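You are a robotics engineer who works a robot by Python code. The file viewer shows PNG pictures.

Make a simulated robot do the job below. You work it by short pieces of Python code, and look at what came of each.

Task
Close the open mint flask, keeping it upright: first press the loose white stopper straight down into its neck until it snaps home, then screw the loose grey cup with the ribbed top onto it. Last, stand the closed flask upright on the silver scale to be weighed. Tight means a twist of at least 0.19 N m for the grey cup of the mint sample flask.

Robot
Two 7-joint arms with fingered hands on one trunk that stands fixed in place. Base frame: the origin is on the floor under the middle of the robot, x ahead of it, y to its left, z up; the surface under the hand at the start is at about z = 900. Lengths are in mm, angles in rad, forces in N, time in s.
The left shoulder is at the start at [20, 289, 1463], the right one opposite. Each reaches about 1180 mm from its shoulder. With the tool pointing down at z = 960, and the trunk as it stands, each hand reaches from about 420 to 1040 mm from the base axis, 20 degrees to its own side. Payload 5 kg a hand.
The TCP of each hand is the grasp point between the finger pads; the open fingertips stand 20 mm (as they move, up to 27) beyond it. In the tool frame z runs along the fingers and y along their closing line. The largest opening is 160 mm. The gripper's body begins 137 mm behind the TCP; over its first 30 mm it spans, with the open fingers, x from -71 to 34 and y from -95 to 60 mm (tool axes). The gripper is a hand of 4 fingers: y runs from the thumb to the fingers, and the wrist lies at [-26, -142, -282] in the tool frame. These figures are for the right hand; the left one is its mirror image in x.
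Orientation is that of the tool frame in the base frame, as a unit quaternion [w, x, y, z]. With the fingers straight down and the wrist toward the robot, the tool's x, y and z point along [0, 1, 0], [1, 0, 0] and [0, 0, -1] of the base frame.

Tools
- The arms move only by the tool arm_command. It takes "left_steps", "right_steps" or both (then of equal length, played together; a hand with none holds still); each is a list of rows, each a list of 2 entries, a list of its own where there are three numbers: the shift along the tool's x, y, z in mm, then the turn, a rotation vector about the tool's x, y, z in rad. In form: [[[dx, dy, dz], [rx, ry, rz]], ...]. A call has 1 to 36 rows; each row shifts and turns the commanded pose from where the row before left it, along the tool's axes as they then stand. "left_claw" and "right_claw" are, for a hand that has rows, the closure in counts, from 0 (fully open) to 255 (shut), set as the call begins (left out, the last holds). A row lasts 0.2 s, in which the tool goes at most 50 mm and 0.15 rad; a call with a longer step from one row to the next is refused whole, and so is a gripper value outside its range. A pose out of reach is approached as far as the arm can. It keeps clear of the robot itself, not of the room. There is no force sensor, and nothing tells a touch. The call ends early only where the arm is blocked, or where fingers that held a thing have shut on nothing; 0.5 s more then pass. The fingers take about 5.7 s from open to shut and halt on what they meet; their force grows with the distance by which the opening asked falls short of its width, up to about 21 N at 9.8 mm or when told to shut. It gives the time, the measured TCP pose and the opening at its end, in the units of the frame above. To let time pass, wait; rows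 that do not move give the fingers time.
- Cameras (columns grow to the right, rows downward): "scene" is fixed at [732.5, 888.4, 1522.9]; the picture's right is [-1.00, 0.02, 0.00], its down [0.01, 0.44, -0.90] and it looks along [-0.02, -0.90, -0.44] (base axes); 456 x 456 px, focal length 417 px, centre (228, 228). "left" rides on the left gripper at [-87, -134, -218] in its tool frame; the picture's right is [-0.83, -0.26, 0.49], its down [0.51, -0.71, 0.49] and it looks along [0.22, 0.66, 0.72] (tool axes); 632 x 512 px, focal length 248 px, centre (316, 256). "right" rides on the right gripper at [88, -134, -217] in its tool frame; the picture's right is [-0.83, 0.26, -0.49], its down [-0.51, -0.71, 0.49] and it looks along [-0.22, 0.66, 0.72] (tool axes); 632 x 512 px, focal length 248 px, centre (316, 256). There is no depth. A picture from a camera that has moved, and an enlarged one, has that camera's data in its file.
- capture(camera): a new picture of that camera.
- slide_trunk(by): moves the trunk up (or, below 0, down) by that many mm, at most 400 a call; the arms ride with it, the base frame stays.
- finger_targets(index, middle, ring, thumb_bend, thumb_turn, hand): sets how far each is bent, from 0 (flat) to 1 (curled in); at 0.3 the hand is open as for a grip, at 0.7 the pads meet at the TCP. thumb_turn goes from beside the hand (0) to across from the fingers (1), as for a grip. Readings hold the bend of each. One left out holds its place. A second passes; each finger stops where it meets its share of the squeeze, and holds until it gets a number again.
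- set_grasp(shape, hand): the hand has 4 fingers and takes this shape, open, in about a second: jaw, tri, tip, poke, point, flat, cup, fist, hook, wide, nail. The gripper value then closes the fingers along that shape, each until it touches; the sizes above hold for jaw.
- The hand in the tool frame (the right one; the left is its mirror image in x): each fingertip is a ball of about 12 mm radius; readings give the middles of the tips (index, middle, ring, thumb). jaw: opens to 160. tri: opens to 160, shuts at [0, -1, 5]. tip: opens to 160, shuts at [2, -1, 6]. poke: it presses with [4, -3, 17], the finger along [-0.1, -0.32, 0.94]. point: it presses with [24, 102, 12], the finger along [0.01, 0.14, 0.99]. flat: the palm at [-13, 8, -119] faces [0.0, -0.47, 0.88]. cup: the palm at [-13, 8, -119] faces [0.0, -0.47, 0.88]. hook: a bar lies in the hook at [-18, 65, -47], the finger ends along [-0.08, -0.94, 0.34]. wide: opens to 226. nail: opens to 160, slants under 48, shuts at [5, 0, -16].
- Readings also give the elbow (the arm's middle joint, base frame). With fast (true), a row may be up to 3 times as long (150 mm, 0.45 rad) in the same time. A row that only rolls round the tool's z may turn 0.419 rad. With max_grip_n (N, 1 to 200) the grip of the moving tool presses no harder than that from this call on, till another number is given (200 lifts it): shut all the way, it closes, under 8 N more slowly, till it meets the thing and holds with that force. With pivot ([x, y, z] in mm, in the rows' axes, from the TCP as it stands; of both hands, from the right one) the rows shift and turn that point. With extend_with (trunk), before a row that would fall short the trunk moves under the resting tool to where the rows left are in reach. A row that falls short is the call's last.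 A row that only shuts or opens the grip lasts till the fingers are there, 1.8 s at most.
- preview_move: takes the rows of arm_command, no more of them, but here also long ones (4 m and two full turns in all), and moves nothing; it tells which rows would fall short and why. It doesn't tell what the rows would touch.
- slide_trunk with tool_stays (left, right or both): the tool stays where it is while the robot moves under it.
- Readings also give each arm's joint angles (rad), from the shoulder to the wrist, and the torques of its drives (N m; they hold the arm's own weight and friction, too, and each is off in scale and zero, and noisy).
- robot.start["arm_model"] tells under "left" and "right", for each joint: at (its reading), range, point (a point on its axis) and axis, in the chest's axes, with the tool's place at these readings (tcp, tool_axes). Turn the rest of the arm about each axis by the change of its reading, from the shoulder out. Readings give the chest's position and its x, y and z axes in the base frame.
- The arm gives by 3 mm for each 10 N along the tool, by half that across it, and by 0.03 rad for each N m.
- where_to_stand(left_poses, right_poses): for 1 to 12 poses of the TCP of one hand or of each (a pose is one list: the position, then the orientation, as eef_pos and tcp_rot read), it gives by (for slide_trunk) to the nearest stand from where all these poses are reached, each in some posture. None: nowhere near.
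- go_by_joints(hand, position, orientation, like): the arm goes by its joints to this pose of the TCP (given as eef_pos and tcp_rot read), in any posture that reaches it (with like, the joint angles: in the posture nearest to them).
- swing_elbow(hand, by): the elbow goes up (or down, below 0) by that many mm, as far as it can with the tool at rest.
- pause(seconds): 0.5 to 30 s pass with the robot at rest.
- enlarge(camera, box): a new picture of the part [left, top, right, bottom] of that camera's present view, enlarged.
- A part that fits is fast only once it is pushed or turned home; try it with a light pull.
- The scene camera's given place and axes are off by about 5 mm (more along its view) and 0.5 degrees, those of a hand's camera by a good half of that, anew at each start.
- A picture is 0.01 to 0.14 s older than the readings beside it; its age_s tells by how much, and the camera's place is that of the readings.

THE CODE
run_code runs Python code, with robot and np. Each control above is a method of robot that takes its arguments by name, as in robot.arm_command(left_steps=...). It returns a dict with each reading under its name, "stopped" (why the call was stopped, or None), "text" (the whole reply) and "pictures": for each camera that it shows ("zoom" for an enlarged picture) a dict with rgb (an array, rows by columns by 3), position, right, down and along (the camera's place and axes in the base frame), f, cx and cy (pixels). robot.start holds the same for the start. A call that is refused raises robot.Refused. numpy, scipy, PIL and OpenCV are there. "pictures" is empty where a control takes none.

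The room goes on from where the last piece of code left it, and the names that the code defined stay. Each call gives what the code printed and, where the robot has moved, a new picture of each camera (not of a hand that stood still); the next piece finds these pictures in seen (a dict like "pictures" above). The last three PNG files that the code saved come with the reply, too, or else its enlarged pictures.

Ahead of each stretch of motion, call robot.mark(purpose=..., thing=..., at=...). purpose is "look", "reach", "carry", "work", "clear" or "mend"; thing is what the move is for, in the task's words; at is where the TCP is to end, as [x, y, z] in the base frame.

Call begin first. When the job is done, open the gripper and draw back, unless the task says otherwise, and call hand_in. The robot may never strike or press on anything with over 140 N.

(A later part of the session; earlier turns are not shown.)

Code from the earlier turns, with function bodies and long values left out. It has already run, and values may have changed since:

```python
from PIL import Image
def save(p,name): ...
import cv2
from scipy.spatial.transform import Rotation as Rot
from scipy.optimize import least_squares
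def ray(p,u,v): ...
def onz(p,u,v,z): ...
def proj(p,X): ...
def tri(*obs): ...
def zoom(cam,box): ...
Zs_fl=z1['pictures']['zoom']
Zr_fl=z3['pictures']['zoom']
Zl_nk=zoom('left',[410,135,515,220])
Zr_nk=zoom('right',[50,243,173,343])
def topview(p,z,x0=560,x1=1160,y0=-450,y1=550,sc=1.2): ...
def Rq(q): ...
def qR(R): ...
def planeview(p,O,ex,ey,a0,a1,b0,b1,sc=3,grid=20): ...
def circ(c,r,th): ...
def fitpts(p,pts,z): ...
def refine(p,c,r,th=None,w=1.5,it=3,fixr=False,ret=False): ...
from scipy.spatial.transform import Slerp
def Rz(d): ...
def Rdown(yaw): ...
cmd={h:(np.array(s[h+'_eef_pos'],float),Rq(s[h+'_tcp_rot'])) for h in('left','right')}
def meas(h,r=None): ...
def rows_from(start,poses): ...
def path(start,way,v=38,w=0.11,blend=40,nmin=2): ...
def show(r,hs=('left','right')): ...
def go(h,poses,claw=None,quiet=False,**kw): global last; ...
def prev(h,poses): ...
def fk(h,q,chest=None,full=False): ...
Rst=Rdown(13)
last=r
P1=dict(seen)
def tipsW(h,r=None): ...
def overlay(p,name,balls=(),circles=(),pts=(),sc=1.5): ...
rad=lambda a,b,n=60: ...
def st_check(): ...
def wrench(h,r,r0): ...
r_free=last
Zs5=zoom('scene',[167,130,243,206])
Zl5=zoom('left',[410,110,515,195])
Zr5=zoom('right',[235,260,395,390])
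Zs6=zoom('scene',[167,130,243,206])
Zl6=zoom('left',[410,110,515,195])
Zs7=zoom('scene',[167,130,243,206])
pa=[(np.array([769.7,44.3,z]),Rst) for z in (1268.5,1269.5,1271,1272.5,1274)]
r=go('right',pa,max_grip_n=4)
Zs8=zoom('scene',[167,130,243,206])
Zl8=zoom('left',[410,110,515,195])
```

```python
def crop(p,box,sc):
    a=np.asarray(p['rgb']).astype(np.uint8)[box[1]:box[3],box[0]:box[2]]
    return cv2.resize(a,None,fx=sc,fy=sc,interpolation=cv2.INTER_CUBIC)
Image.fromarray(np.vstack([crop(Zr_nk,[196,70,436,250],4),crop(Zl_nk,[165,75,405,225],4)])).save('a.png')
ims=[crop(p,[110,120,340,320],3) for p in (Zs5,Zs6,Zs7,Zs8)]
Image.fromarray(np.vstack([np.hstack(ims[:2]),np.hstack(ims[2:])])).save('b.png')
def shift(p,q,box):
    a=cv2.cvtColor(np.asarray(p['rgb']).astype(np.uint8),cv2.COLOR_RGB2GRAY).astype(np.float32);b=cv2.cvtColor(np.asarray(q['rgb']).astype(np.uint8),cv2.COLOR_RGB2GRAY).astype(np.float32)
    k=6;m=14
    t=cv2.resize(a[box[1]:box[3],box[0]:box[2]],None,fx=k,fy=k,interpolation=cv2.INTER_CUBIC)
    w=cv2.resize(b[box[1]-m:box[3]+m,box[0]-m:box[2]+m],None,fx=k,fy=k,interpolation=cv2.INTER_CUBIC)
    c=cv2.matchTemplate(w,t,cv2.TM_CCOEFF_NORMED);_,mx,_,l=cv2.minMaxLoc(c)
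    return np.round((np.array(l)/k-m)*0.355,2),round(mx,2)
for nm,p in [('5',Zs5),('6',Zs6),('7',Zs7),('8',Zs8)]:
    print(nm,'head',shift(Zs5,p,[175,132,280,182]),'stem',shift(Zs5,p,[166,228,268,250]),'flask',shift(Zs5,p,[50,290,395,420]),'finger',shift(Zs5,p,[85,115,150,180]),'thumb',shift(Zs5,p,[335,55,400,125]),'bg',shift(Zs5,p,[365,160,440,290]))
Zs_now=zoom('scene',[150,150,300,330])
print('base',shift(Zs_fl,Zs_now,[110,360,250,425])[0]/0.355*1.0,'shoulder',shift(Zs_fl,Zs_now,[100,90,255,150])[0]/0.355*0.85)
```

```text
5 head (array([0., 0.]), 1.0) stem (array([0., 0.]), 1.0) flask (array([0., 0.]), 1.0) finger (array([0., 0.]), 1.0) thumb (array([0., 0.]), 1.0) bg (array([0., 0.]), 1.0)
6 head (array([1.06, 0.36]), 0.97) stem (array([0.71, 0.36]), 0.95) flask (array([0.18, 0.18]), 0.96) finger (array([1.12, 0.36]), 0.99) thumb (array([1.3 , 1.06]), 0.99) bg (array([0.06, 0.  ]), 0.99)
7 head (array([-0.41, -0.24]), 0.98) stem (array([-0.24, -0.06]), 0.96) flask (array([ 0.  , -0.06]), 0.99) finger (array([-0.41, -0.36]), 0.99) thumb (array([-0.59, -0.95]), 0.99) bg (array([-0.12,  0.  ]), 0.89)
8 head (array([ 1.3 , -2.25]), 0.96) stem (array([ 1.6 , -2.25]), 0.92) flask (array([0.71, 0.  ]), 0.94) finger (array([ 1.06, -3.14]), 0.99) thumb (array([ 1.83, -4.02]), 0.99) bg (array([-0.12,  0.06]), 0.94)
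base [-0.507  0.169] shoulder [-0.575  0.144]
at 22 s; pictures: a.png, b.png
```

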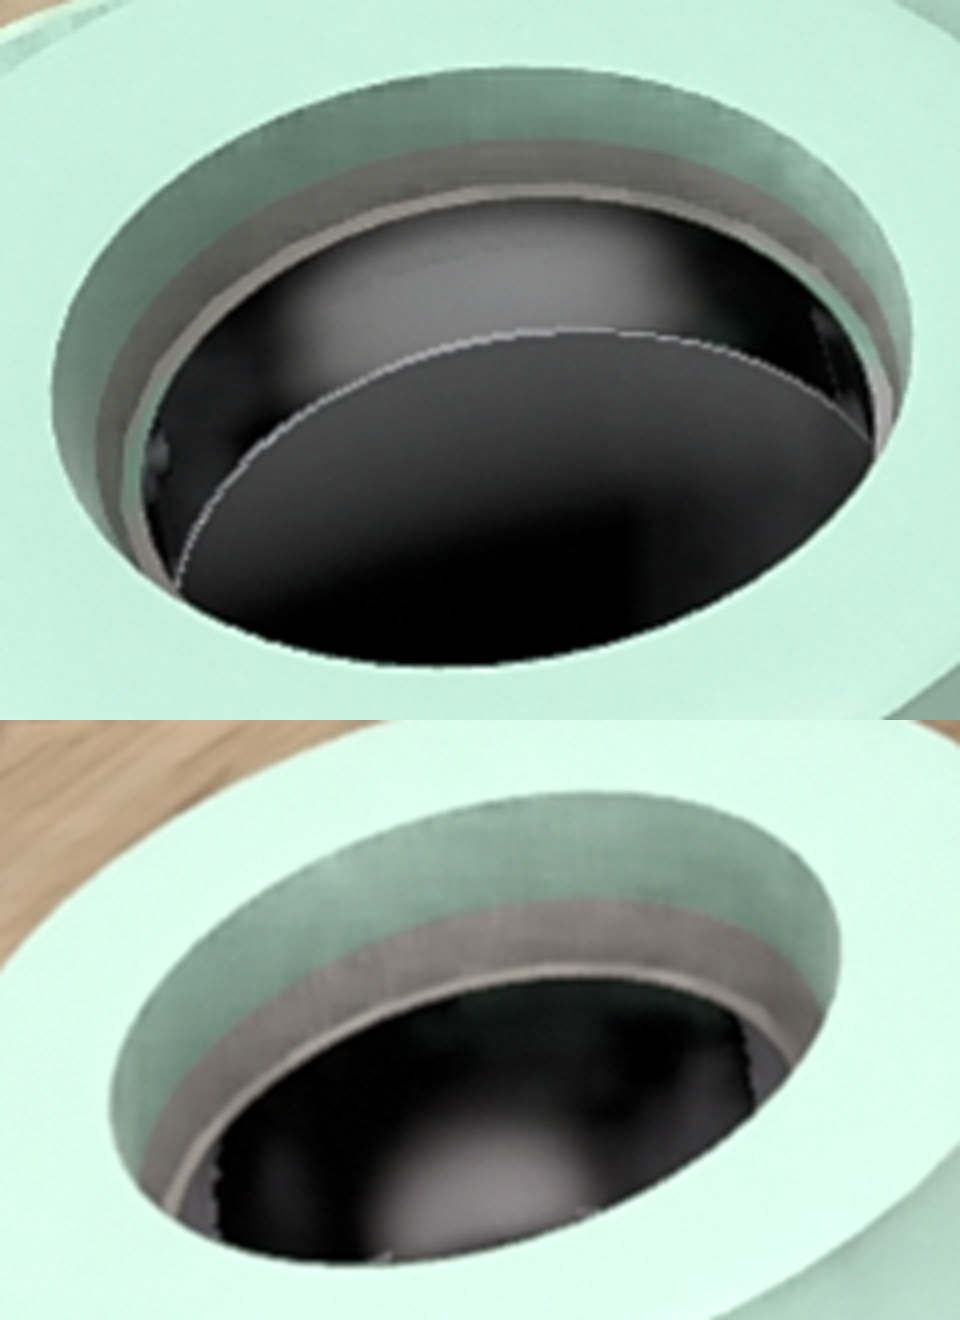

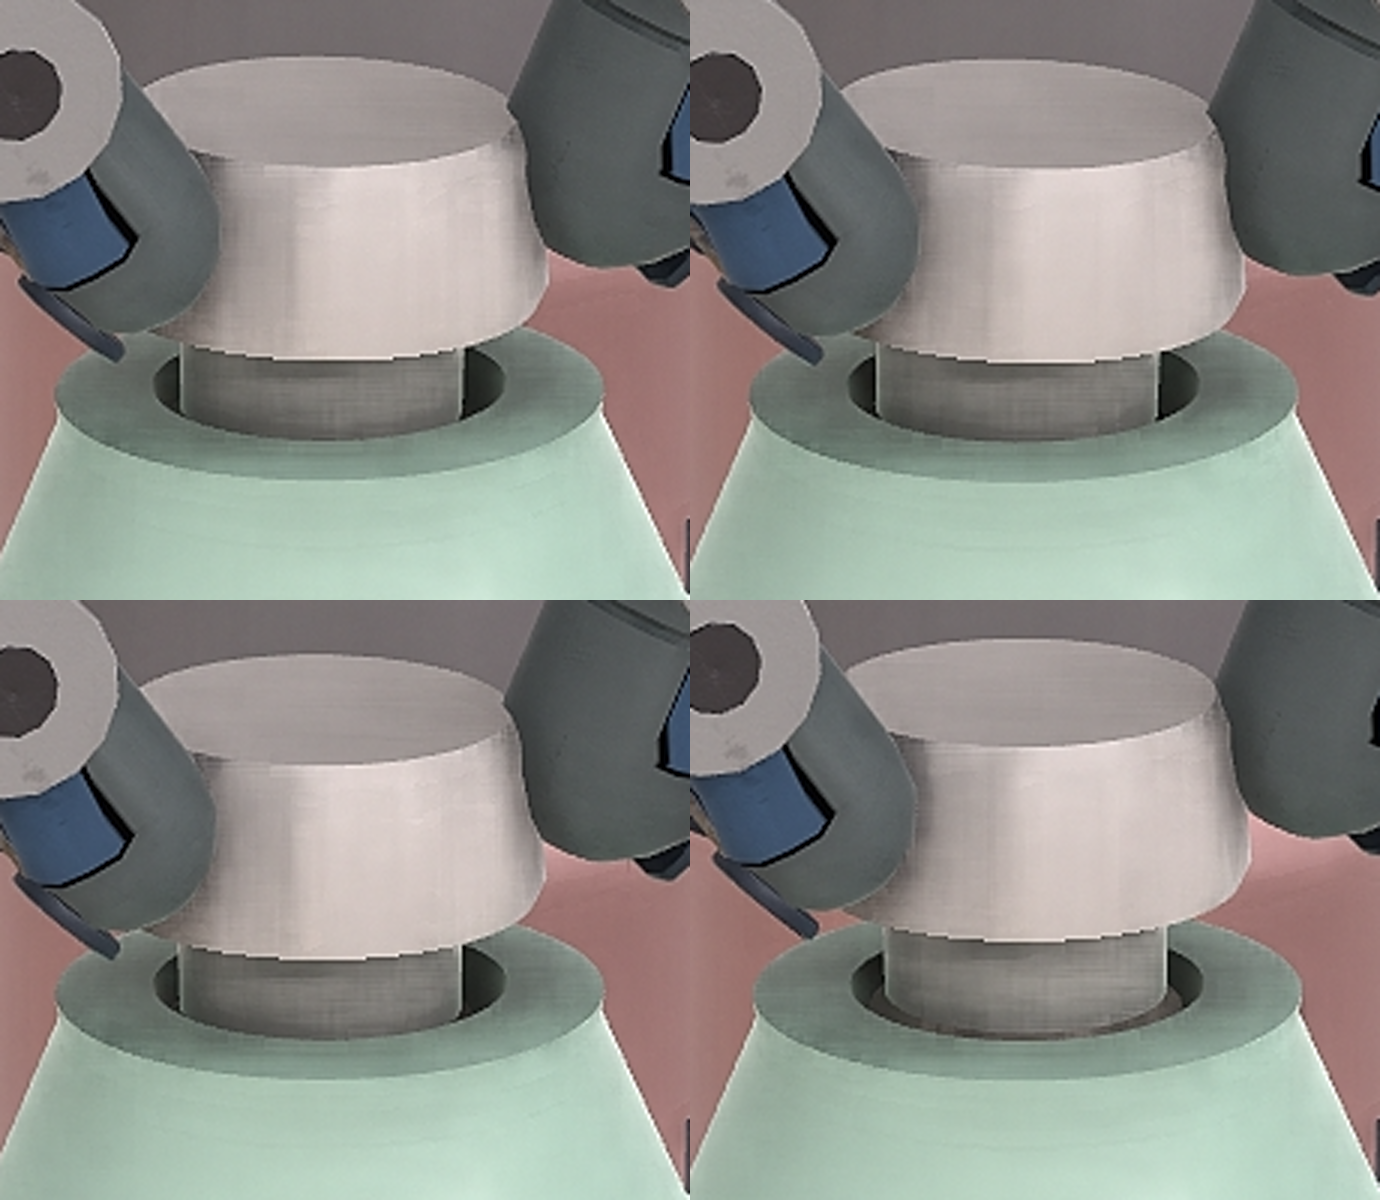

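```python
def fit_rz(obs,r0,z0):
    def f(k):
        return [np.linalg.norm(onz(p,u,v,k[1])[:2]-c)-k[0] for p,c,pts in obs for u,v in pts]
    o=least_squares(f,[r0,z0]);return o.x,np.abs(o.fun).max()
cr=np.array([772.672,40.416]);cl=np.array([767.898,41.738])
A=lambda pts:[(196+u/4,70+v/4) for u,v in pts];B=lambda pts:[(165+u/4,75+(v-720)/4) for u,v in pts]
print('green/grey',fit_rz([(Zr_nk,cr,A([(530,139),(97,440),(200,255),(800,225)])),(Zl_nk,cl,B([(590,898),(300,985),(780,950)]))],20.7,1235))
print('ledge outer',fit_rz([(Zr_nk,cr,A([(540,183),(122,490),(250,268),(800,252)])),(Zl_nk,cl,B([(590,963),(300,1055),(750,1010)]))],20.7,1230))
print('ledge inner',fit_rz([(Zr_nk,cr,A([(540,198),(142,490),(250,286),(876,430)])),(Zl_nk,cl,B([(590,976),(300,1070),(740,1018)]))],20,1230))
Zr8=zoom('right',[250,275,356,361])
ims=[crop(p,[130,250,440,420],3) for p in (Zl5,Zl6,Zl8)]
Image.fromarray(np.vstack(ims)).save('b.png')
def rel(Zs,Zl,Zr,zt,draw=False):
    res={}
    for nm,p,c0,arcN,arcS in [('scene',Zs,[767,40.3],rad(0,180),rad(10,170)),('left',Zl,[768.4,41.7],rad(40,200),rad(-20,170)),('right',Zr,[772.5,41],rad(40,190),rad(-20,170))]:
        if p is None: continue
        n=refine(p,c0+[1243.4],32.4,th=arcN,w=2,fixr=True,it=4)
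        t=refine(p,[n[0][0],n[0][1],zt],22.4,th=arcS,w=2.5,fixr=True,it=4)
        print(nm,n,t,t[0]-n[0]);res[nm]=(p,n[0],t[0])
        if draw: overlay(p,nm+'.png',circles=[(n[0],32.4),(n[0],20.75),(t[0],22.4)])
    a=tri(*[(p,*proj(p,n)[0]) for p,n,t in res.values()])[0];b=tri(*[(p,*proj(p,t)[0]) for p,n,t in res.values()])[0]
    print('=>',a,b-a)
print(refine(Zl_nk,[767.9,41.74,1243.4],32.3,w=1.5),refine(Zr_nk,[772.67,40.4,1243.4],32.3,w=1.5))
rel(Zs5,Zl5,Zr5,1276.3);rel(Zs6,Zl6,None,1276);rel(Zs8,Zl8,Zr8,1278.6)
save(Zr8,'c.png')
```

```text
green/grey (array([  19.695, 1235.106]), np.float64(0.35115887756655795))
ledge outer (array([  19.405, 1229.618]), np.float64(0.3533528213893504))
ledge inner (array([  18.395, 1229.514]), np.float64(0.40764068517553653))
(array([ 767.   ,   42.237, 1243.4  ]), np.float64(32.117678128032566), 0.03793186435251528) (array([ 772.414,   40.124, 1243.4  ]), np.float64(32.281767959391345), 0.06179444631094391)
scene (array([ 767.456,   42.934, 1243.4  ]), 32.4, 0.15818671979118057) (array([ 766.075,   40.597, 1276.3  ]), 22.4, 0.17495934805454105) [-1.382 -2.337 32.9  ]
left (array([ 767.934,   42.891, 1243.4  ]), 32.4, 0.14009667655150743) (array([ 768.617,   42.87 , 1276.3  ]), 22.4, 0.14358088972889038) [ 0.682 -0.021 32.9  ]
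right (array([ 772.672,   41.524, 1243.4  ]), 32.4, 0.043993786003792223) (array([ 773.817,   41.514, 1276.3  ]), 22.4, 0.14329657631770712) [ 1.144 -0.01  32.9  ]
=> [ 769.019   42.427 1243.924] [-1.01   0.823 34.432]
scene (array([ 766.955,   43.517, 1243.4  ]), 32.4, 0.12963471046286762) (array([ 763.477,   40.383, 1276.   ]), 22.4, 0.26100474717146893) [-3.478 -3.134 32.6  ]
left (array([ 767.347,   43.214, 1243.4  ]), 32.4, 0.13759696919088915) (array([ 768.093,   42.918, 1276.   ]), 22.4, 0.1331649022347392) [ 0.746 -0.296 32.6  ]
=> [ 767.044   43.375 1243.458] [-3.095  1.781 34.847]
scene (array([ 766.455,   43.003, 1243.4  ]), 32.4, 0.1769049665782937) (array([ 765.794,   40.533, 1278.6  ]), 22.4, 0.1323815428811533) [-0.66 -2.47 35.2 ]
left (array([ 766.855,   42.809, 1243.4  ]), 32.4, 0.12011560666743648) (array([ 767.006,   42.314, 1278.6  ]), 22.4, 0.044861690990609805) [ 0.151 -0.495 35.2  ]
right (array([ 773.062,   43.028, 1243.4  ]), 32.4, 0.03819865821368108) (array([ 773.613,   42.52 , 1278.6  ]), 22.4, 0.05448362900966325) [ 0.551 -0.507 35.2  ]
=> [ 768.211   43.36  1244.404] [-0.706 -0.011 36.121]
at 22 s; pictures: b.png, c.png
```

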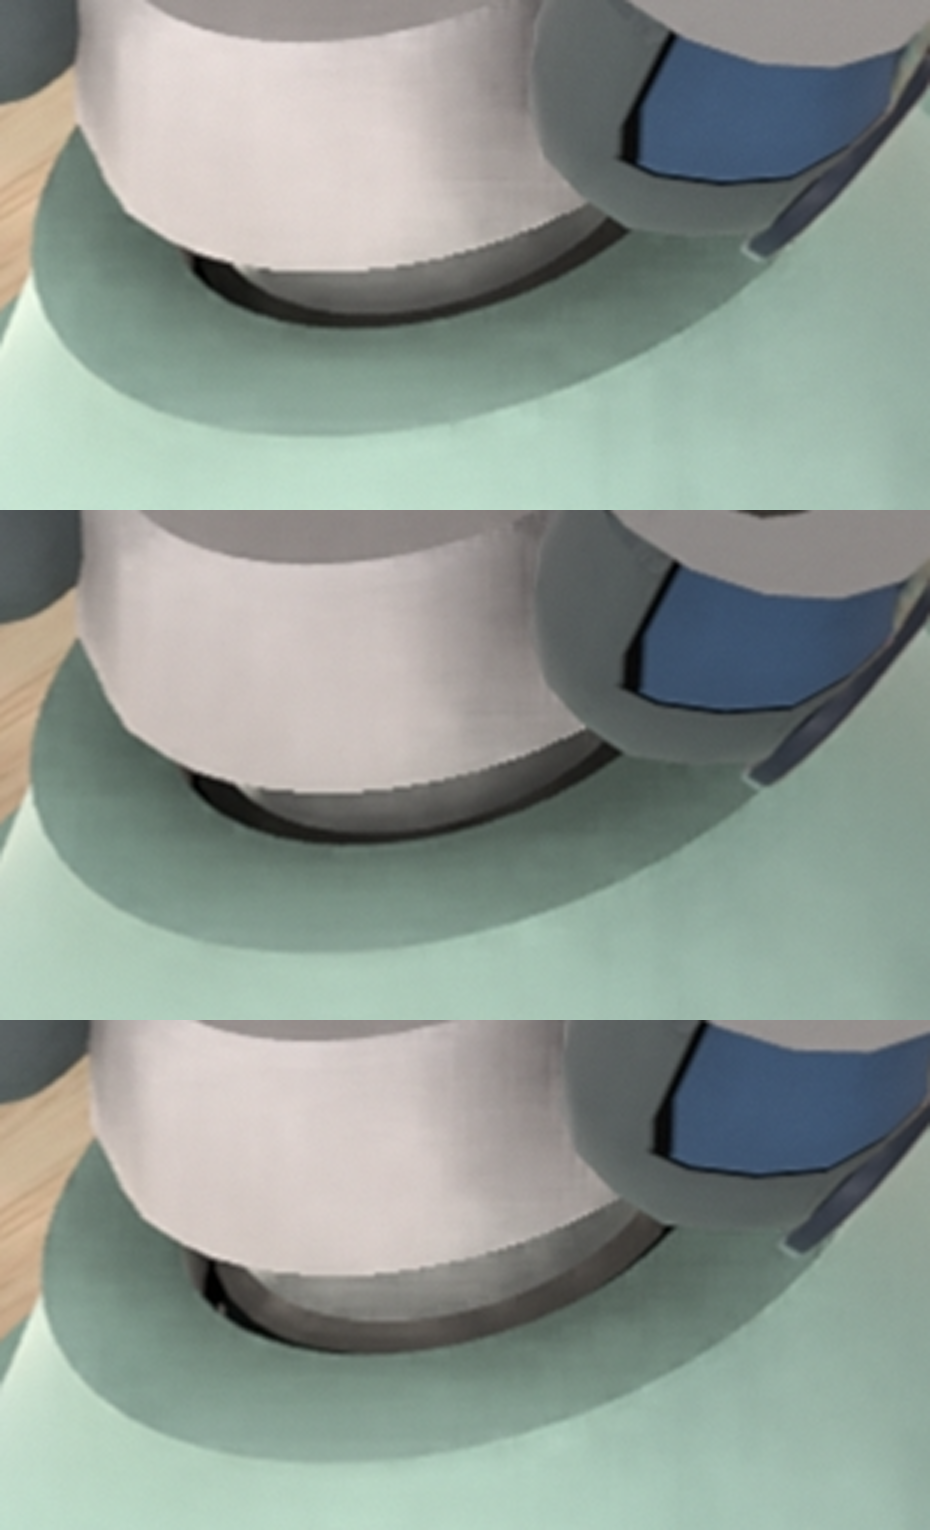

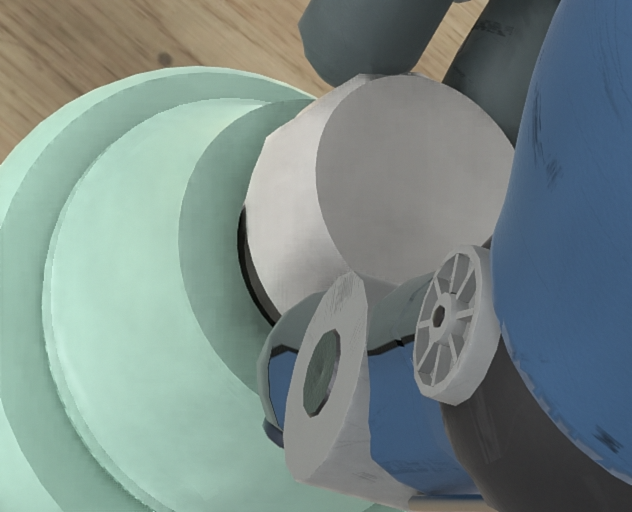

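```python
robot.mark(purpose='mend',thing='white stopper',at=[770,44,1273])
pa=[(np.array([769.3,44.5,z]),Rst) for z in (1275,1279,1285,1290,1292,1290,1285,1279,1275,1273)]
r=go('right',pa,claw=255,max_grip_n=200)
print(wrench('right',r,r_free))
def look3():
    return zoom('scene',[167,130,243,206]),zoom('left',[410,110,515,195]),zoom('right',[250,275,356,361])
Zs9,Zl9,Zr9=look3()
def edges(p,row,c0,c1,h=2):
    g=cv2.cvtColor(np.asarray(p['rgb']).astype(np.uint8),cv2.COLOR_RGB2GRAY).astype(float)[row-h:row+h+1,c0:c1].mean(0)
    d=np.diff(g);out=[]
    for i in range(1,len(d)-1):
        if abs(d[i])>12 and abs(d[i])>=abs(d[i-1]) and abs(d[i])>abs(d[i+1]):
            a,b,c=np.abs(d[i-1:i+2]);out.append((round(c0+i+1+0.5*(a-c)/(a-2*b+c),1),int(d[i])))
    return [(float(a),b) for a,b in out]
for p in (Zs5,Zs6,Zs7,Zs8,Zs9):print(edges(p,249,150,290))
rel(Zs9,Zl9,Zr9,1278)
```

```text
t 24.2 stopped None chest z 1461.1
right pos [ 769.1   44.2 1273. ] err [-0.2 -0.3  0. ] roterr [ 0.002 -0.001  0.001] w 38.9 tri [0.62, 0.61, 1.0, 0.6, 1.0]
  tips [[15.9, 27.0, 6.0], [-14.6, 30.5, 5.1], [-44.9, -7.7, -102.7], [-0.2, -33.7, 3.7]]
  q [2.512, -0.358, 0.23, 1.522, 0.038, -0.279, 0.185] elbow [289.5, -126.1, 1780.1]
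  tau [38.08, 20.12, 0.35, -33.56, 0.34, 4.5, 0.86]
(array([ 0.744,  0.618, -0.711]), array([ 0.71,  0.19,  0.5 ,  0.45, -0.06,  0.19,  0.1 ]))
[(161.7, -23), (170.0, 99), (264.1, -85), (277.7, 24)]
[(163.1, -25), (172.1, 131), (265.9, -132), (279.1, 21)]
[(161.9, -26), (170.0, 57), (264.0, -130), (277.7, 21)]
[(164.1, -30), (175.1, 81), (269.0, -101), (280.7, 25)]
[(164.1, -28), (175.2, 48), (269.8, -74), (280.7, 24)]
scene (array([ 766.457,   42.957, 1243.4  ]), 32.4, 0.1748656292955011) (array([ 766.039,   42.305, 1278.   ]), 22.4, 0.13672308372393993) [-0.418 -0.652 34.6  ]
left (array([ 768.136,   43.913, 1243.4  ]), 32.4, 0.09352279777971761) (array([ 768.073,   43.683, 1278.   ]), 22.4, 0.03845856677787296) [-0.063 -0.23  34.6  ]
right (array([ 770.498,   42.483, 1243.4  ]), 32.4, 0.04188090664585786) (array([ 770.414,   42.298, 1278.   ]), 22.4, 0.015503200941351452) [-0.084 -0.184 34.6  ]
=> [ 767.774   43.651 1244.314] [-0.48  -0.004 34.879]
at 24 s; pictures: scene, 064_zoom.png, 065_zoom.png, 066_zoom.png
```

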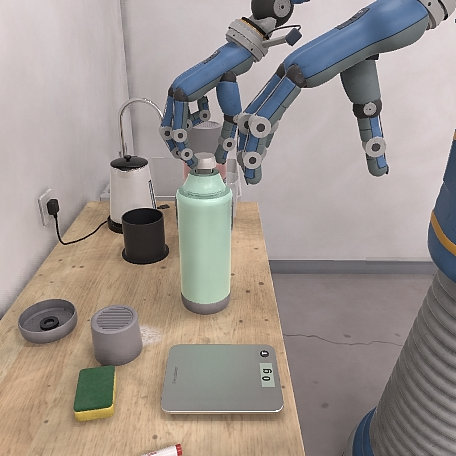

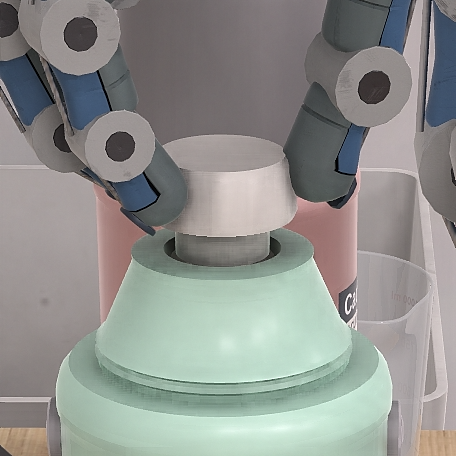

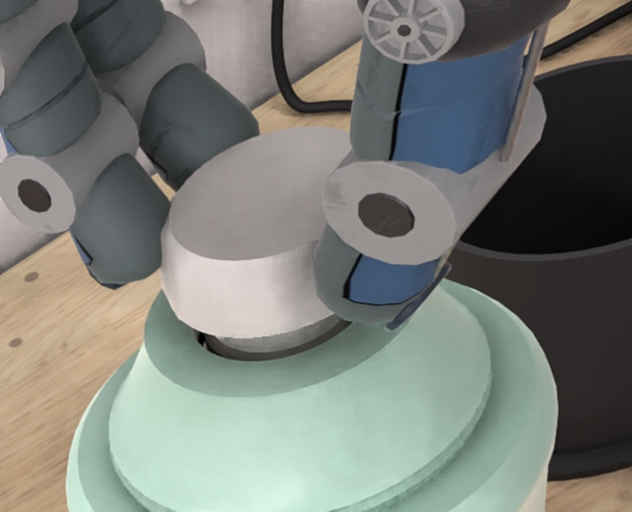

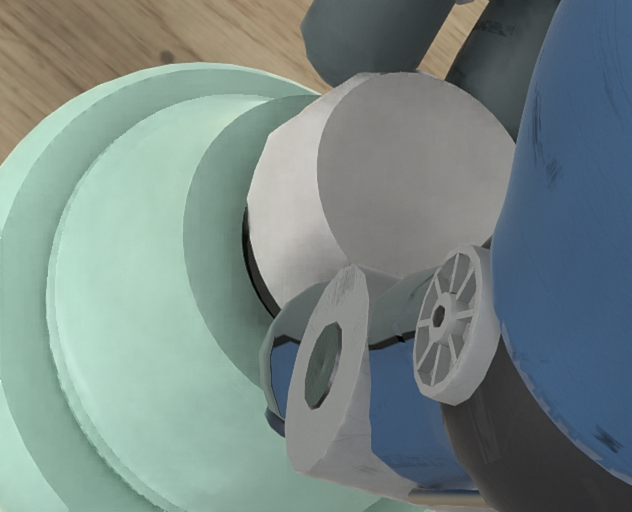

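```python
r_free=last
robot.mark(purpose='work',thing='white stopper',at=[769,44,1260])
pa=[(np.array([x,44.55,z]),Rst) for x,z in ((769.3,1272),(769.3,1271),(769.2,1269.5),(769.0,1268),(768.8,1266))]
r=go('right',pa)
print(wrench('right',r,r_free))
Zs10,Zl10,Zr10=look3()
print(edges(Zs10,249,150,290))
def cmp(p,ref=None):
    ref=ref or Zs5
    print('head',shift(ref,p,[175,132,280,182]),'stem',shift(ref,p,[166,228,268,250]),'flask',shift(ref,p,[50,290,395,420]),'finger',shift(ref,p,[85,115,150,180]),'thumb',shift(ref,p,[335,55,400,125]))
cmp(Zs10)
```

```text
t 25.8 stopped None chest z 1461.1
right pos [ 769.3   42.7 1264.4] err [ 0.5  -1.85 -1.6 ] roterr [ 0.002 -0.001  0.001] w 38.8 tri [0.62, 0.61, 1.0, 0.6, 1.0]
  tips [[15.9, 27.0, 6.0], [-14.6, 30.5, 5.1], [-44.9, -7.7, -102.7], [-0.2, -33.7, 3.7]]
  q [2.503, -0.363, 0.229, 1.527, 0.04, -0.265, 0.187] elbow [295.8, -123.7, 1775.5]
  tau [38.7, 19.79, 0.79, -33.32, 0.43, 4.34, 0.92]
(array([-1.244,  0.37 ,  0.728]), array([ 0.62, -0.33,  0.44,  0.24,  0.09, -0.16,  0.06]))
[(154.0, 14), (165.0, -19), (171.9, 15), (276.2, -17), (281.1, -18), (282.9, -17)]
head (array([2.01, 4.97]), 0.75) stem (array([2.43, 4.97]), 0.65) flask (array([0.77, 0.  ]), 0.94) finger (array([2.54, 4.97]), 0.68) thumb (array([1.89, 4.97]), 0.97)
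at 26 s; pictures: scene, right, 069_zoom.png, 070_zoom.png, 071_zoom.png
```

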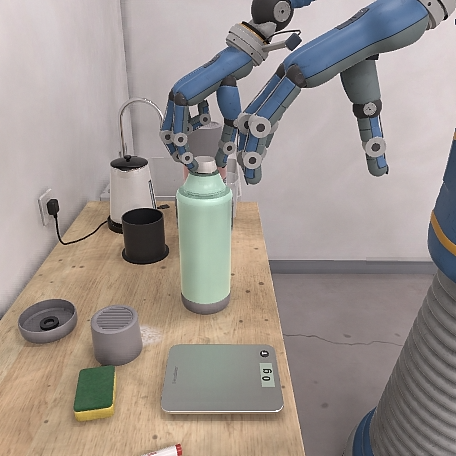

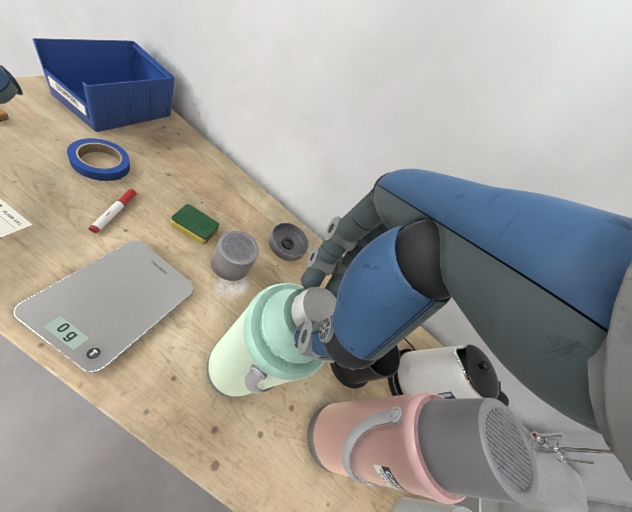

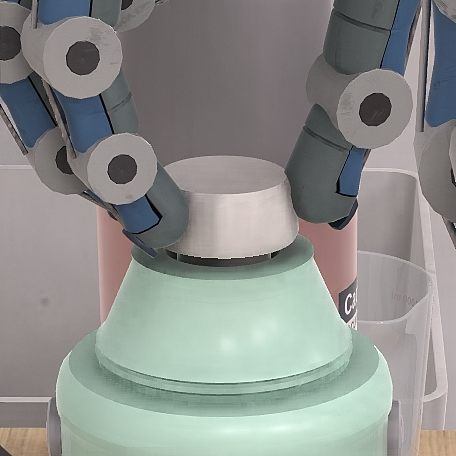

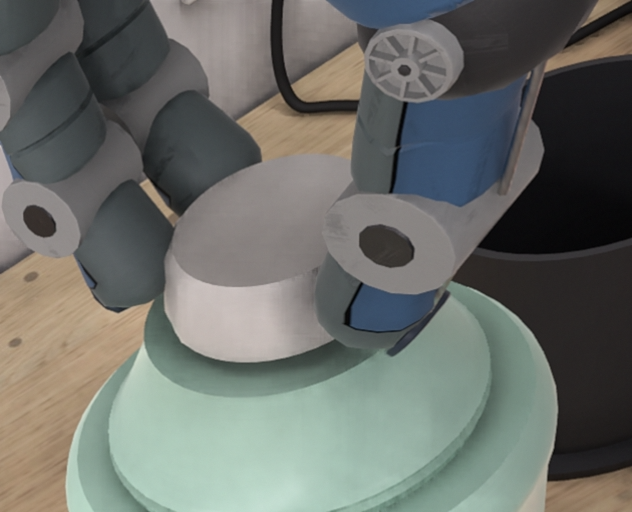

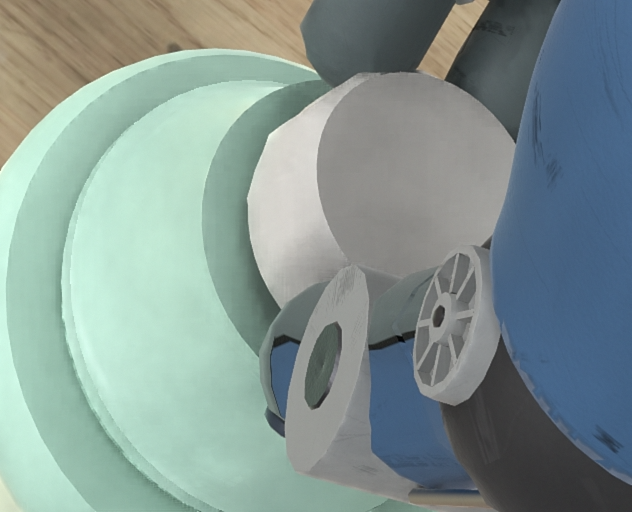

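```python
r_free=last
pa=[(np.array([x,44.7,z]),Rst) for x,z in ((769.1,1264),(769.2,1262),(768.8,1259),(768.1,1256),(767.4,1253),(766.8,1250))]
r=go('right',pa)
print(wrench('right',r,r_free))
Zs11,Zl11,Zr11=look3()
def cmp(p,ref):
    print('head',shift(ref,p,[185,150,285,205]),'flask',shift(ref,p,[50,290,395,420]),'finger',shift(ref,p,[90,135,155,205]),'thumb',shift(ref,p,[340,75,410,145]))
cmp(Zs11,Zs10)
```

```text
t 27.2 stopped None chest z 1463.4
right pos [ 769.    43.4 1258.2] err [ 2.2 -1.3  8.2] roterr [ 0.002 -0.004  0.001] w 39.0 tri [0.62, 0.61, 1.0, 0.6, 1.0]
  tips [[15.9, 27.0, 6.0], [-14.6, 30.5, 5.1], [-44.9, -7.7, -102.7], [-0.2, -33.7, 3.7]]
  q [2.492, -0.365, 0.225, 1.527, 0.04, -0.25, 0.188] elbow [296.3, -122.3, 1772.3]
  tau [27.19, 15.52, 1.1, -23.27, -0.08, 1.94, 0.27]
(array([  2.444,  -2.163, -19.443]), array([-11.51,  -4.27,   0.31,  10.05,  -0.51,  -2.4 ,  -0.65]))
head (array([-0.24,  4.62]), 0.99) flask (array([0.06, 0.06]), 0.99) finger (array([0.  , 4.97]), 0.92) thumb (array([0.06, 4.97]), 0.86)
at 27 s; pictures: scene, right, 074_zoom.png, 075_zoom.png, 076_zoom.png
```

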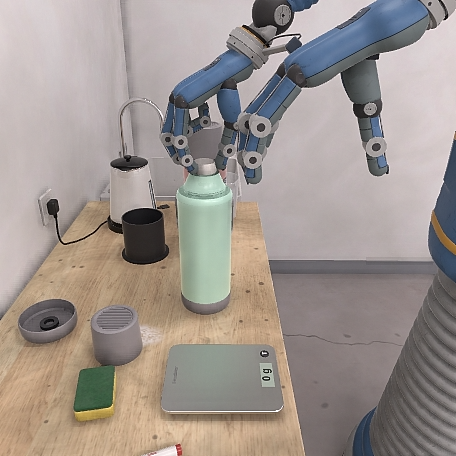

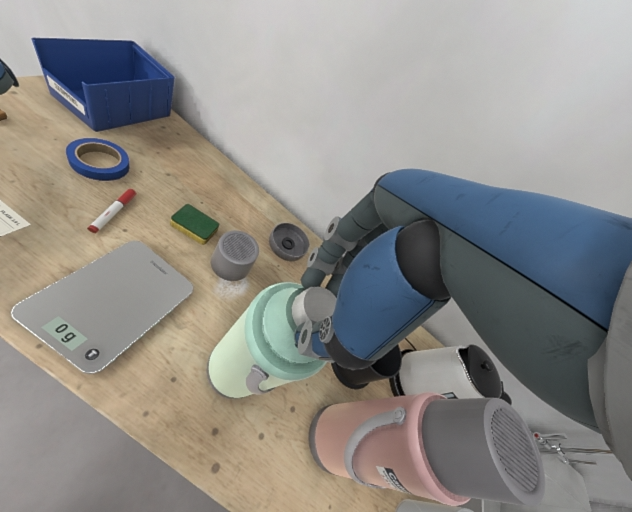

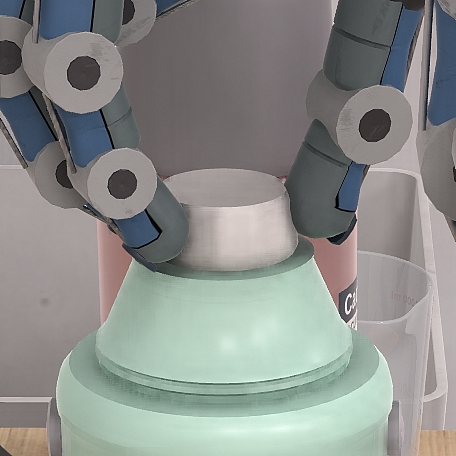

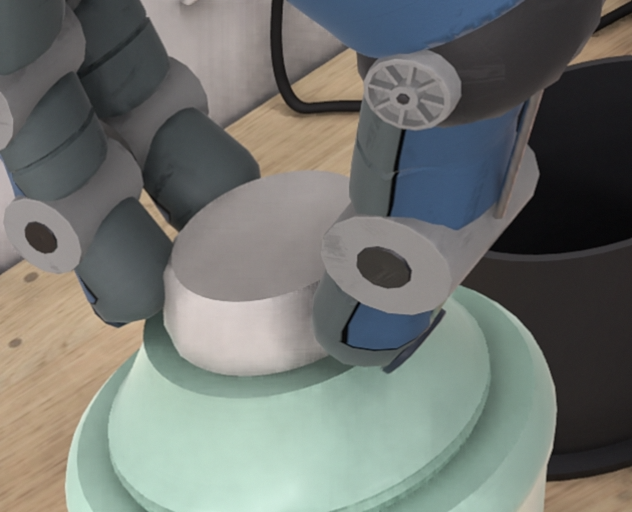

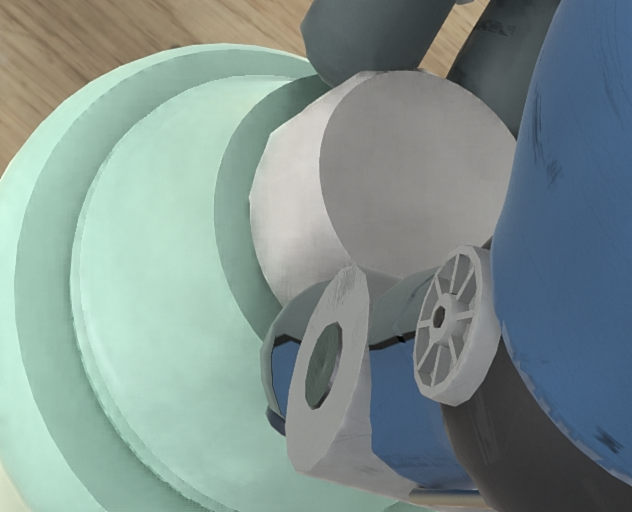

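```python
pa=[(np.array([x,44.7,z]),Rst) for x,z in ((766.1,1247),(765.3,1243.5))]
r=go('right',pa,quiet=True)
print(wrench('right',r,r_free))
Zs12=zoom('scene',[167,130,243,206])
def cmp(p,ref):
    print('head',shift(ref,p,[190,160,280,215]),'flask',shift(ref,p,[50,290,395,420]),'finger',shift(ref,p,[90,150,155,220]),'thumb',shift(ref,p,[340,90,410,160]))
cmp(Zs12,Zs11)
pa=[(np.array([x,44.7,z]),Rst) for x,z in ((766.1,1247),(767.3,1252),(768.4,1256),(768.9,1258))]
r=go('right',pa,quiet=True)
print(wrench('right',r,r_free))
Zs13=zoom('scene',[167,130,243,206]);cmp(Zs13,Zs11)
pa=[(np.array([769.0,44.7,z]),Rst) for z in (1258.5,1259.5,1261,1262.5,1264)]
r=go('right',pa,max_grip_n=4)
print(wrench('right',r,r_free))
Zs14,Zl14,Zr14=look3();cmp(Zs14,Zs11)
```

```text
(array([  4.157,  -0.922, -31.812]), array([-17.54,  -8.62,   1.3 ,  16.35,  -0.56,  -3.6 ,  -0.66]))
head (array([-0.24,  0.18]), 0.99) flask (array([0.  , 0.06]), 0.99) finger (array([-0.24,  0.41]), 0.99) thumb (array([-0.06,  0.65]), 0.99)
(array([ 1.766, -1.17 , -7.53 ]), array([-4.07, -0.36,  0.37,  3.83, -0.31, -0.73, -0.34]))
head (array([-0.41, -0.18]), 0.99) flask (array([-0.06, -0.06]), 0.99) finger (array([-0.53, -0.3 ]), 0.99) thumb (array([-0.65, -0.71]), 0.99)
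t 30.9 stopped None chest z 1462.7
right pos [ 768.8   43.3 1261.1] err [-0.2 -1.4 -2.9] roterr [0.    0.    0.004] w 38.1 tri [0.61, 0.6, 1.0, 0.59, 1.0]
  tips [[14.7, 28.4, 8.1], [-16.3, 32.5, 6.0], [-44.7, -8.7, -100.9], [0.8, -35.4, 3.1]]
  q [2.501, -0.365, 0.227, 1.527, 0.04, -0.26, 0.188] elbow [294.7, -120.4, 1776.6]
  tau [40.16, 20.73, -0.24, -35.71, 0.41, 4.76, 0.89]
(array([ 0.   , -0.819,  3.839]), array([ 1.46,  0.94, -1.03, -2.39, -0.02,  0.42, -0.03]))
head (array([ 0.06, -0.3 ]), 0.99) flask (array([ 0.  , -0.06]), 0.99) finger (array([-0.12, -2.13]), 0.95) thumb (array([ 0.89, -2.84]), 0.99)
at 31 s; pictures: scene, 083_zoom.png, 084_zoom.png, 085_zoom.png
```

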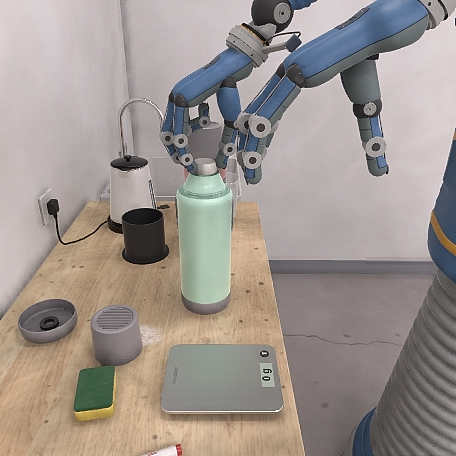

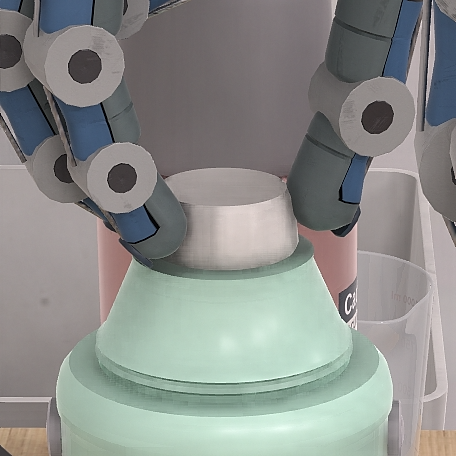

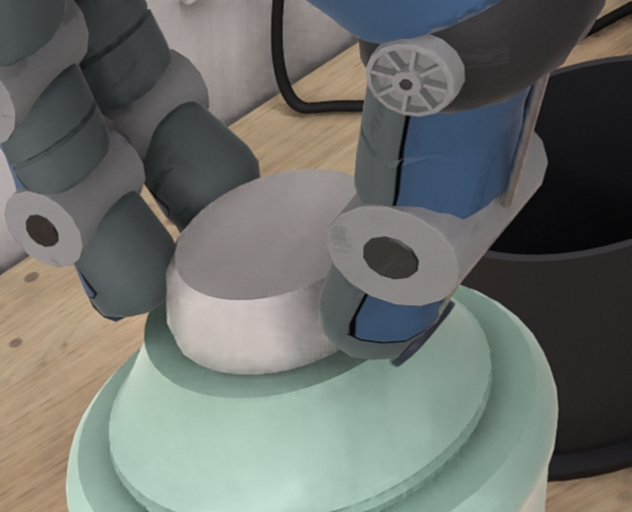

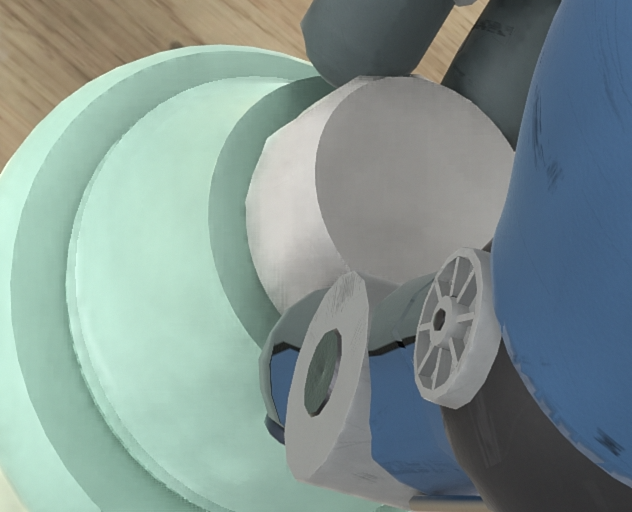

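```python
def oncyl(p,u,v,c,r):
    o,d=ray(p,u,v);oc=o[:2]-np.array(c);a=d[:2]@d[:2];b=oc@d[:2];cc=oc@oc-r*r;D=b*b-a*cc
    t=(-b-np.sqrt(max(D,0)))/a;X=o+t*d
    return round(float(np.degrees(np.arctan2(X[1]-c[1],X[0]-c[0])))),round(float(X[2])),D>0
for uv in [(318,63),(292,110),(285,150),(287,185),(297,207),(310,216),(322,208)]:print(uv,oncyl(P1['right'],*uv,[769.5,41.5],63))
for uv in [(215,275),(250,297),(290,305),(330,298),(370,275),(390,245)]:print(uv,oncyl(Zr_fl,*uv,[772.5,40.5],63))
def Rside(h):
    h=np.radians(h);z=np.array([np.cos(h),np.sin(h),0]);x=np.array([0,0,1.]);return np.stack([x,np.cross(z,x),z],1)
FC=np.array([768.8,42.8])
Rg=Rside(37);zg=Rg[:,2]
G=np.r_[FC,1060]+zg*8
mid=lambda A,B,t:Slerp([0,1],Rot.from_matrix([A,B]))(t).as_matrix()
way=[([765,42,1315],Rst),([640,-10,1305],mid(Rst,Rg,0.25)),([640,-45,1150],mid(Rst,Rg,0.85)),(G-zg*125,Rg),(G,Rg)]
pa=path(cmd['right'],way,blend=45,v=35)
rp=prev('right',pa);print(rp.keys())
rp=prev('right',pa+[(G+[0,0,40],Rg),(np.array([758,170,1100.]),Rside(48)),(np.array([750,300,1100.]),Rside(60)),(np.array([750,300,1075.]),Rside(60))])
```

```text
(318, 63) (-179, 1174, np.True_)
(292, 110) (178, 1135, np.True_)
(285, 150) (-173, 1103, np.True_)
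(287, 185) (-158, 1071, np.True_)
(297, 207) (-138, 1047, np.True_)
(310, 216) (-112, 1030, np.True_)
(322, 208) (-94, 1038, np.True_)
(215, 275) (-177, 1128, np.True_)
(250, 297) (-165, 1082, np.True_)
(290, 305) (-148, 1055, np.True_)
(330, 298) (-127, 1042, np.True_)
(370, 275) (-100, 1030, np.True_)
(390, 245) (-79, 1040, np.True_)
25 every row is in reach
right fingertips at the last pose, as now bent (base frame): [[798.0, 30.0, 1074.0], [800.0, 26.0, 1043.0], [691.0, -6.0, 1014.0], [758.0, 78.0, 1059.0]]
dict_keys(['stopped', 'text', 'every row is in reach', 'right fingertips at the last pose, as now bent (base frame)', 'pictures'])
29 every row is in reach
right fingertips at the last pose, as now bent (base frame): [[779.0, 292.0, 1090.0], [782.0, 289.0, 1059.0], [694.0, 218.0, 1030.0], [723.0, 321.0, 1075.0]]
at 31 s; pictures: scene
```

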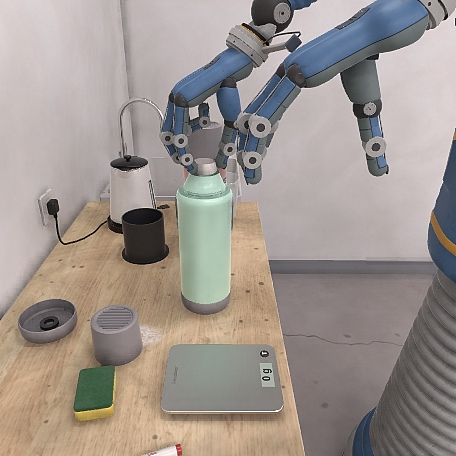

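```python
def handpts(h):
    L=[]
    def seg(a,b,r,n=5):
        for t in np.linspace(0,1,n):L.append(np.r_[np.array(a)*(1-t)+np.array(b)*t,r])
    for x0,x1,dy in((20,11,8),(-16,-19,16),(-55,-48,0)):
        seg([x0,45+dy,-128],[(x0+x1)/2,85+dy,-67],18);seg([(x0+x1)/2,85+dy,-67],[x1,95+dy/2,-24],17);seg([x1,95+dy/2,-24],[x1,92,3],13)
    seg([0,-45,-150],[0,-62,-88],25);seg([0,-62,-88],[0,-80,-30],17);seg([0,-80,-30],[0,-93,2],14)
    for x in(-50,-20,10):seg([x,40,-135],[x,-80,-190],28)
    seg([-26,-100,-225],[-26,-142,-282],55);seg([20,-120,-230],[88,-134,-217],30)
    L=np.array(L)
    if h=='left':L[:,0]*=-1
    return L
OBS={'mint':(FC,60,1200),'neck':(FC,35,1266),'pink':(np.array([782,-221.]),68,1200),'pinkcup':(np.array([782,-221.]),50,1290)}
def clear(h,poses,obs=OBS):
    H=handpts(h)
    for p,R in poses:
        X=H[:,:3]@R.T+p;o={}
        for k,(c,r,zt) in obs.items():
            dr=np.linalg.norm(X[:,:2]-c,axis=1)-r;dz=X[:,2]-zt
            d=np.where((dr>0)&(dz>0),np.hypot(dr,dz),np.maximum(dr,dz))-H[:,3];o[k]=int(d.min())
        print(p.round(),o,'wrist',(p+R@np.array([-26 if h=='right' else 26,-142,-282])).round())
G=np.r_[FC,1135]+zg*8
way=[([768,43,1310],Rst),([655,-10,1305],mid(Rst,Rg,0.3)),([655,-42,1180],mid(Rst,Rg,0.9)),(G-zg*110,Rg)]
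pa_side=[(cmd['right'][0]+[0,0,0.5],Rst)]+path(cmd['right'],way,blend=40,v=32)
clear('right',pa_side+[(G-zg*k,Rg) for k in(80,50,25,0)])
rp=prev('right',pa_side+[(G,Rg),(G+[0,0,40],Rg),(np.array([758,170,1175.]),Rside(48)),(np.array([752,304,1175.]),Rside(58)),(np.array([752,304,1150.]),Rside(58))])
```

```text
[ 769.   45. 1264.] {'mint': 56, 'neck': 35, 'pink': 183, 'pinkcup': 181} wrist [ 636.  -13. 1546.]
[ 769.   44. 1274.] {'mint': 65, 'neck': 41, 'pink': 186, 'pinkcup': 185} wrist [ 636.  -13. 1556.]
[ 766.   43. 1293.] {'mint': 82, 'neck': 47, 'pink': 191, 'pinkcup': 187} wrist [ 632.  -17. 1574.]
[ 753.   36. 1305.] {'mint': 93, 'neck': 44, 'pink': 186, 'pinkcup': 175} wrist [ 612.  -33. 1581.]
[ 734.   27. 1309.] {'mint': 95, 'neck': 38, 'pink': 172, 'pinkcup': 155} wrist [ 582.  -57. 1573.]
[ 713.   17. 1308.] {'mint': 93, 'neck': 35, 'pink': 156, 'pinkcup': 134} wrist [ 547.  -82. 1559.]
[ 691.    7. 1307.] {'mint': 92, 'neck': 36, 'pink': 143, 'pinkcup': 115} wrist [ 512. -105. 1543.]
[ 671.   -3. 1305.] {'mint': 93, 'neck': 42, 'pink': 131, 'pinkcup': 99} wrist [ 480. -125. 1525.]
[ 659.  -10. 1299.] {'mint': 91, 'neck': 44, 'pink': 120, 'pinkcup': 87} wrist [ 454. -140. 1502.]
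[ 655.  -14. 1289.] {'mint': 86, 'neck': 44, 'pink': 107, 'pinkcup': 75} wrist [ 437. -151. 1473.]
[ 655.  -17. 1277.] {'mint': 79, 'neck': 43, 'pink': 93, 'pinkcup': 64} wrist [ 424. -158. 1442.]
[ 655.  -20. 1265.] {'mint': 74, 'neck': 45, 'pink': 79, 'pinkcup': 56} wrist [ 412. -163. 1409.]
[ 655.  -23. 1253.] {'mint': 69, 'neck': 51, 'pink': 64, 'pinkcup': 54} wrist [ 400. -165. 1377.]
[ 655.  -26. 1241.] {'mint': 66, 'neck': 59, 'pink': 50, 'pinkcup': 52} wrist [ 389. -165. 1344.]
[ 655.  -29. 1229.] {'mint': 66, 'neck': 69, 'pink': 39, 'pinkcup': 49} wrist [ 379. -162. 1311.]
[ 655.  -32. 1217.] {'mint': 67, 'neck': 79, 'pink': 34, 'pinkcup': 49} wrist [ 370. -157. 1279.]
[ 655.  -36. 1205.] {'mint': 69, 'neck': 89, 'pink': 33, 'pinkcup': 48} wrist [ 362. -150. 1247.]
[ 655.  -38. 1193.] {'mint': 74, 'neck': 98, 'pink': 30, 'pinkcup': 48} wrist [ 356. -140. 1216.]
[ 660.  -37. 1178.] {'mint': 76, 'neck': 101, 'pink': 29, 'pinkcup': 47} wrist [ 356. -125. 1183.]
[ 670.  -31. 1159.] {'mint': 73, 'neck': 98, 'pink': 29, 'pinkcup': 47} wrist [ 362. -104. 1148.]
[ 682.  -22. 1142.] {'mint': 65, 'neck': 90, 'pink': 30, 'pinkcup': 48} wrist [ 372.  -84. 1121.]
[ 687.  -19. 1135.] {'mint': 62, 'neck': 87, 'pink': 31, 'pinkcup': 49} wrist [ 377.  -75. 1109.]
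[ 711.   -1. 1135.] {'mint': 42, 'neck': 67, 'pink': 31, 'pinkcup': 49} wrist [ 401.  -57. 1109.]
[ 735.   18. 1135.] {'mint': 26, 'neck': 51, 'pink': 37, 'pinkcup': 55} wrist [ 425.  -39. 1109.]
[ 755.   33. 1135.] {'mint': 15, 'neck': 40, 'pink': 48, 'pinkcup': 66} wrist [ 445.  -24. 1109.]
[ 775.   48. 1135.] {'mint': 5, 'neck': 30, 'pink': 61, 'pinkcup': 79} wrist [ 465.   -9. 1109.]
27 every row is in reach
right fingertips at the last pose, as now bent (base frame): [[780.0, 295.0, 1164.0], [783.0, 292.0, 1133.0], [693.0, 223.0, 1104.0], [725.0, 326.0, 1149.0]]
at 31 s; pictures: scene
```

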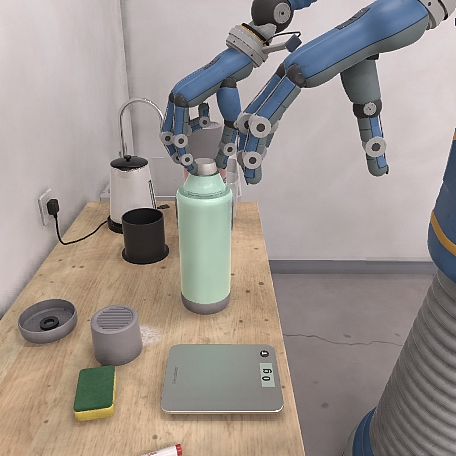

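```python
robot.mark(purpose='clear',thing='white stopper',at=[762,41,1300])
p0=cmd['right'][0]
r=go('right',[(p0+d,Rst) for d in([0,0,1],[0,0,5],[0,0,14],[-2,-1,26],[-7,-3.5,36])],claw=0,max_grip_n=200,quiet=True)
robot.mark(purpose='reach',thing='mint flask',at=G.tolist())
way=[([672,-5,1302],mid(Rst,Rg,0.3)),([670,-32,1178],mid(Rst,Rg,0.9)),(G-zg*105,Rg)]
pa=path(cmd['right'],way,blend=40,v=34,w=0.125)
r=go('right',pa,claw=0)
if not r['stopped']:
    r=robot.set_grasp(shape='jaw',hand='right');last=r;show(r,('right',))
```

```text
t 37.3 stopped None chest z 1462.2
right pos [ 693.1  -13.5 1134.7] err [ 1.768  2.076 -0.3  ] roterr [-0.     0.004  0.   ] w 156.6 tri [0.31, 0.3, 0.95, 0.31, 0.97]
  tips [[14.6, 89.1, 6.5], [-14.6, 91.8, 6.9], [-45.0, -11.0, -86.7], [0.0, -93.0, 2.8]]
  q [1.597, 0.066, 0.586, 1.939, -0.045, 1.883, 0.972] elbow [466.3, -299.0, 1447.3]
  tau [36.6, -1.85, 17.9, -7.01, -3.87, 5.27, -0.1]
t 38.2 stopped None chest z 1462.2
right pos [ 693.3  -13.6 1134.7] err [ 1.968  1.976 -0.3  ] roterr [0.001 0.002 0.   ] w 157.0 jaw [0.31, 0.3, 0.35, 0.3, 0.97]
  tips [[11.6, 92.6, 5.5], [-18.6, 92.3, 6.9], [-47.6, 82.7, 2.0], [0.0, -93.0, 2.8]]
  q [1.597, 0.065, 0.586, 1.937, -0.045, 1.883, 0.972] elbow [466.3, -299.0, 1447.3]
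  tau [35.84, -0.97, 16.75, -5.86, -3.78, 5.57, -0.18]
at 38 s; pictures: scene, right
```

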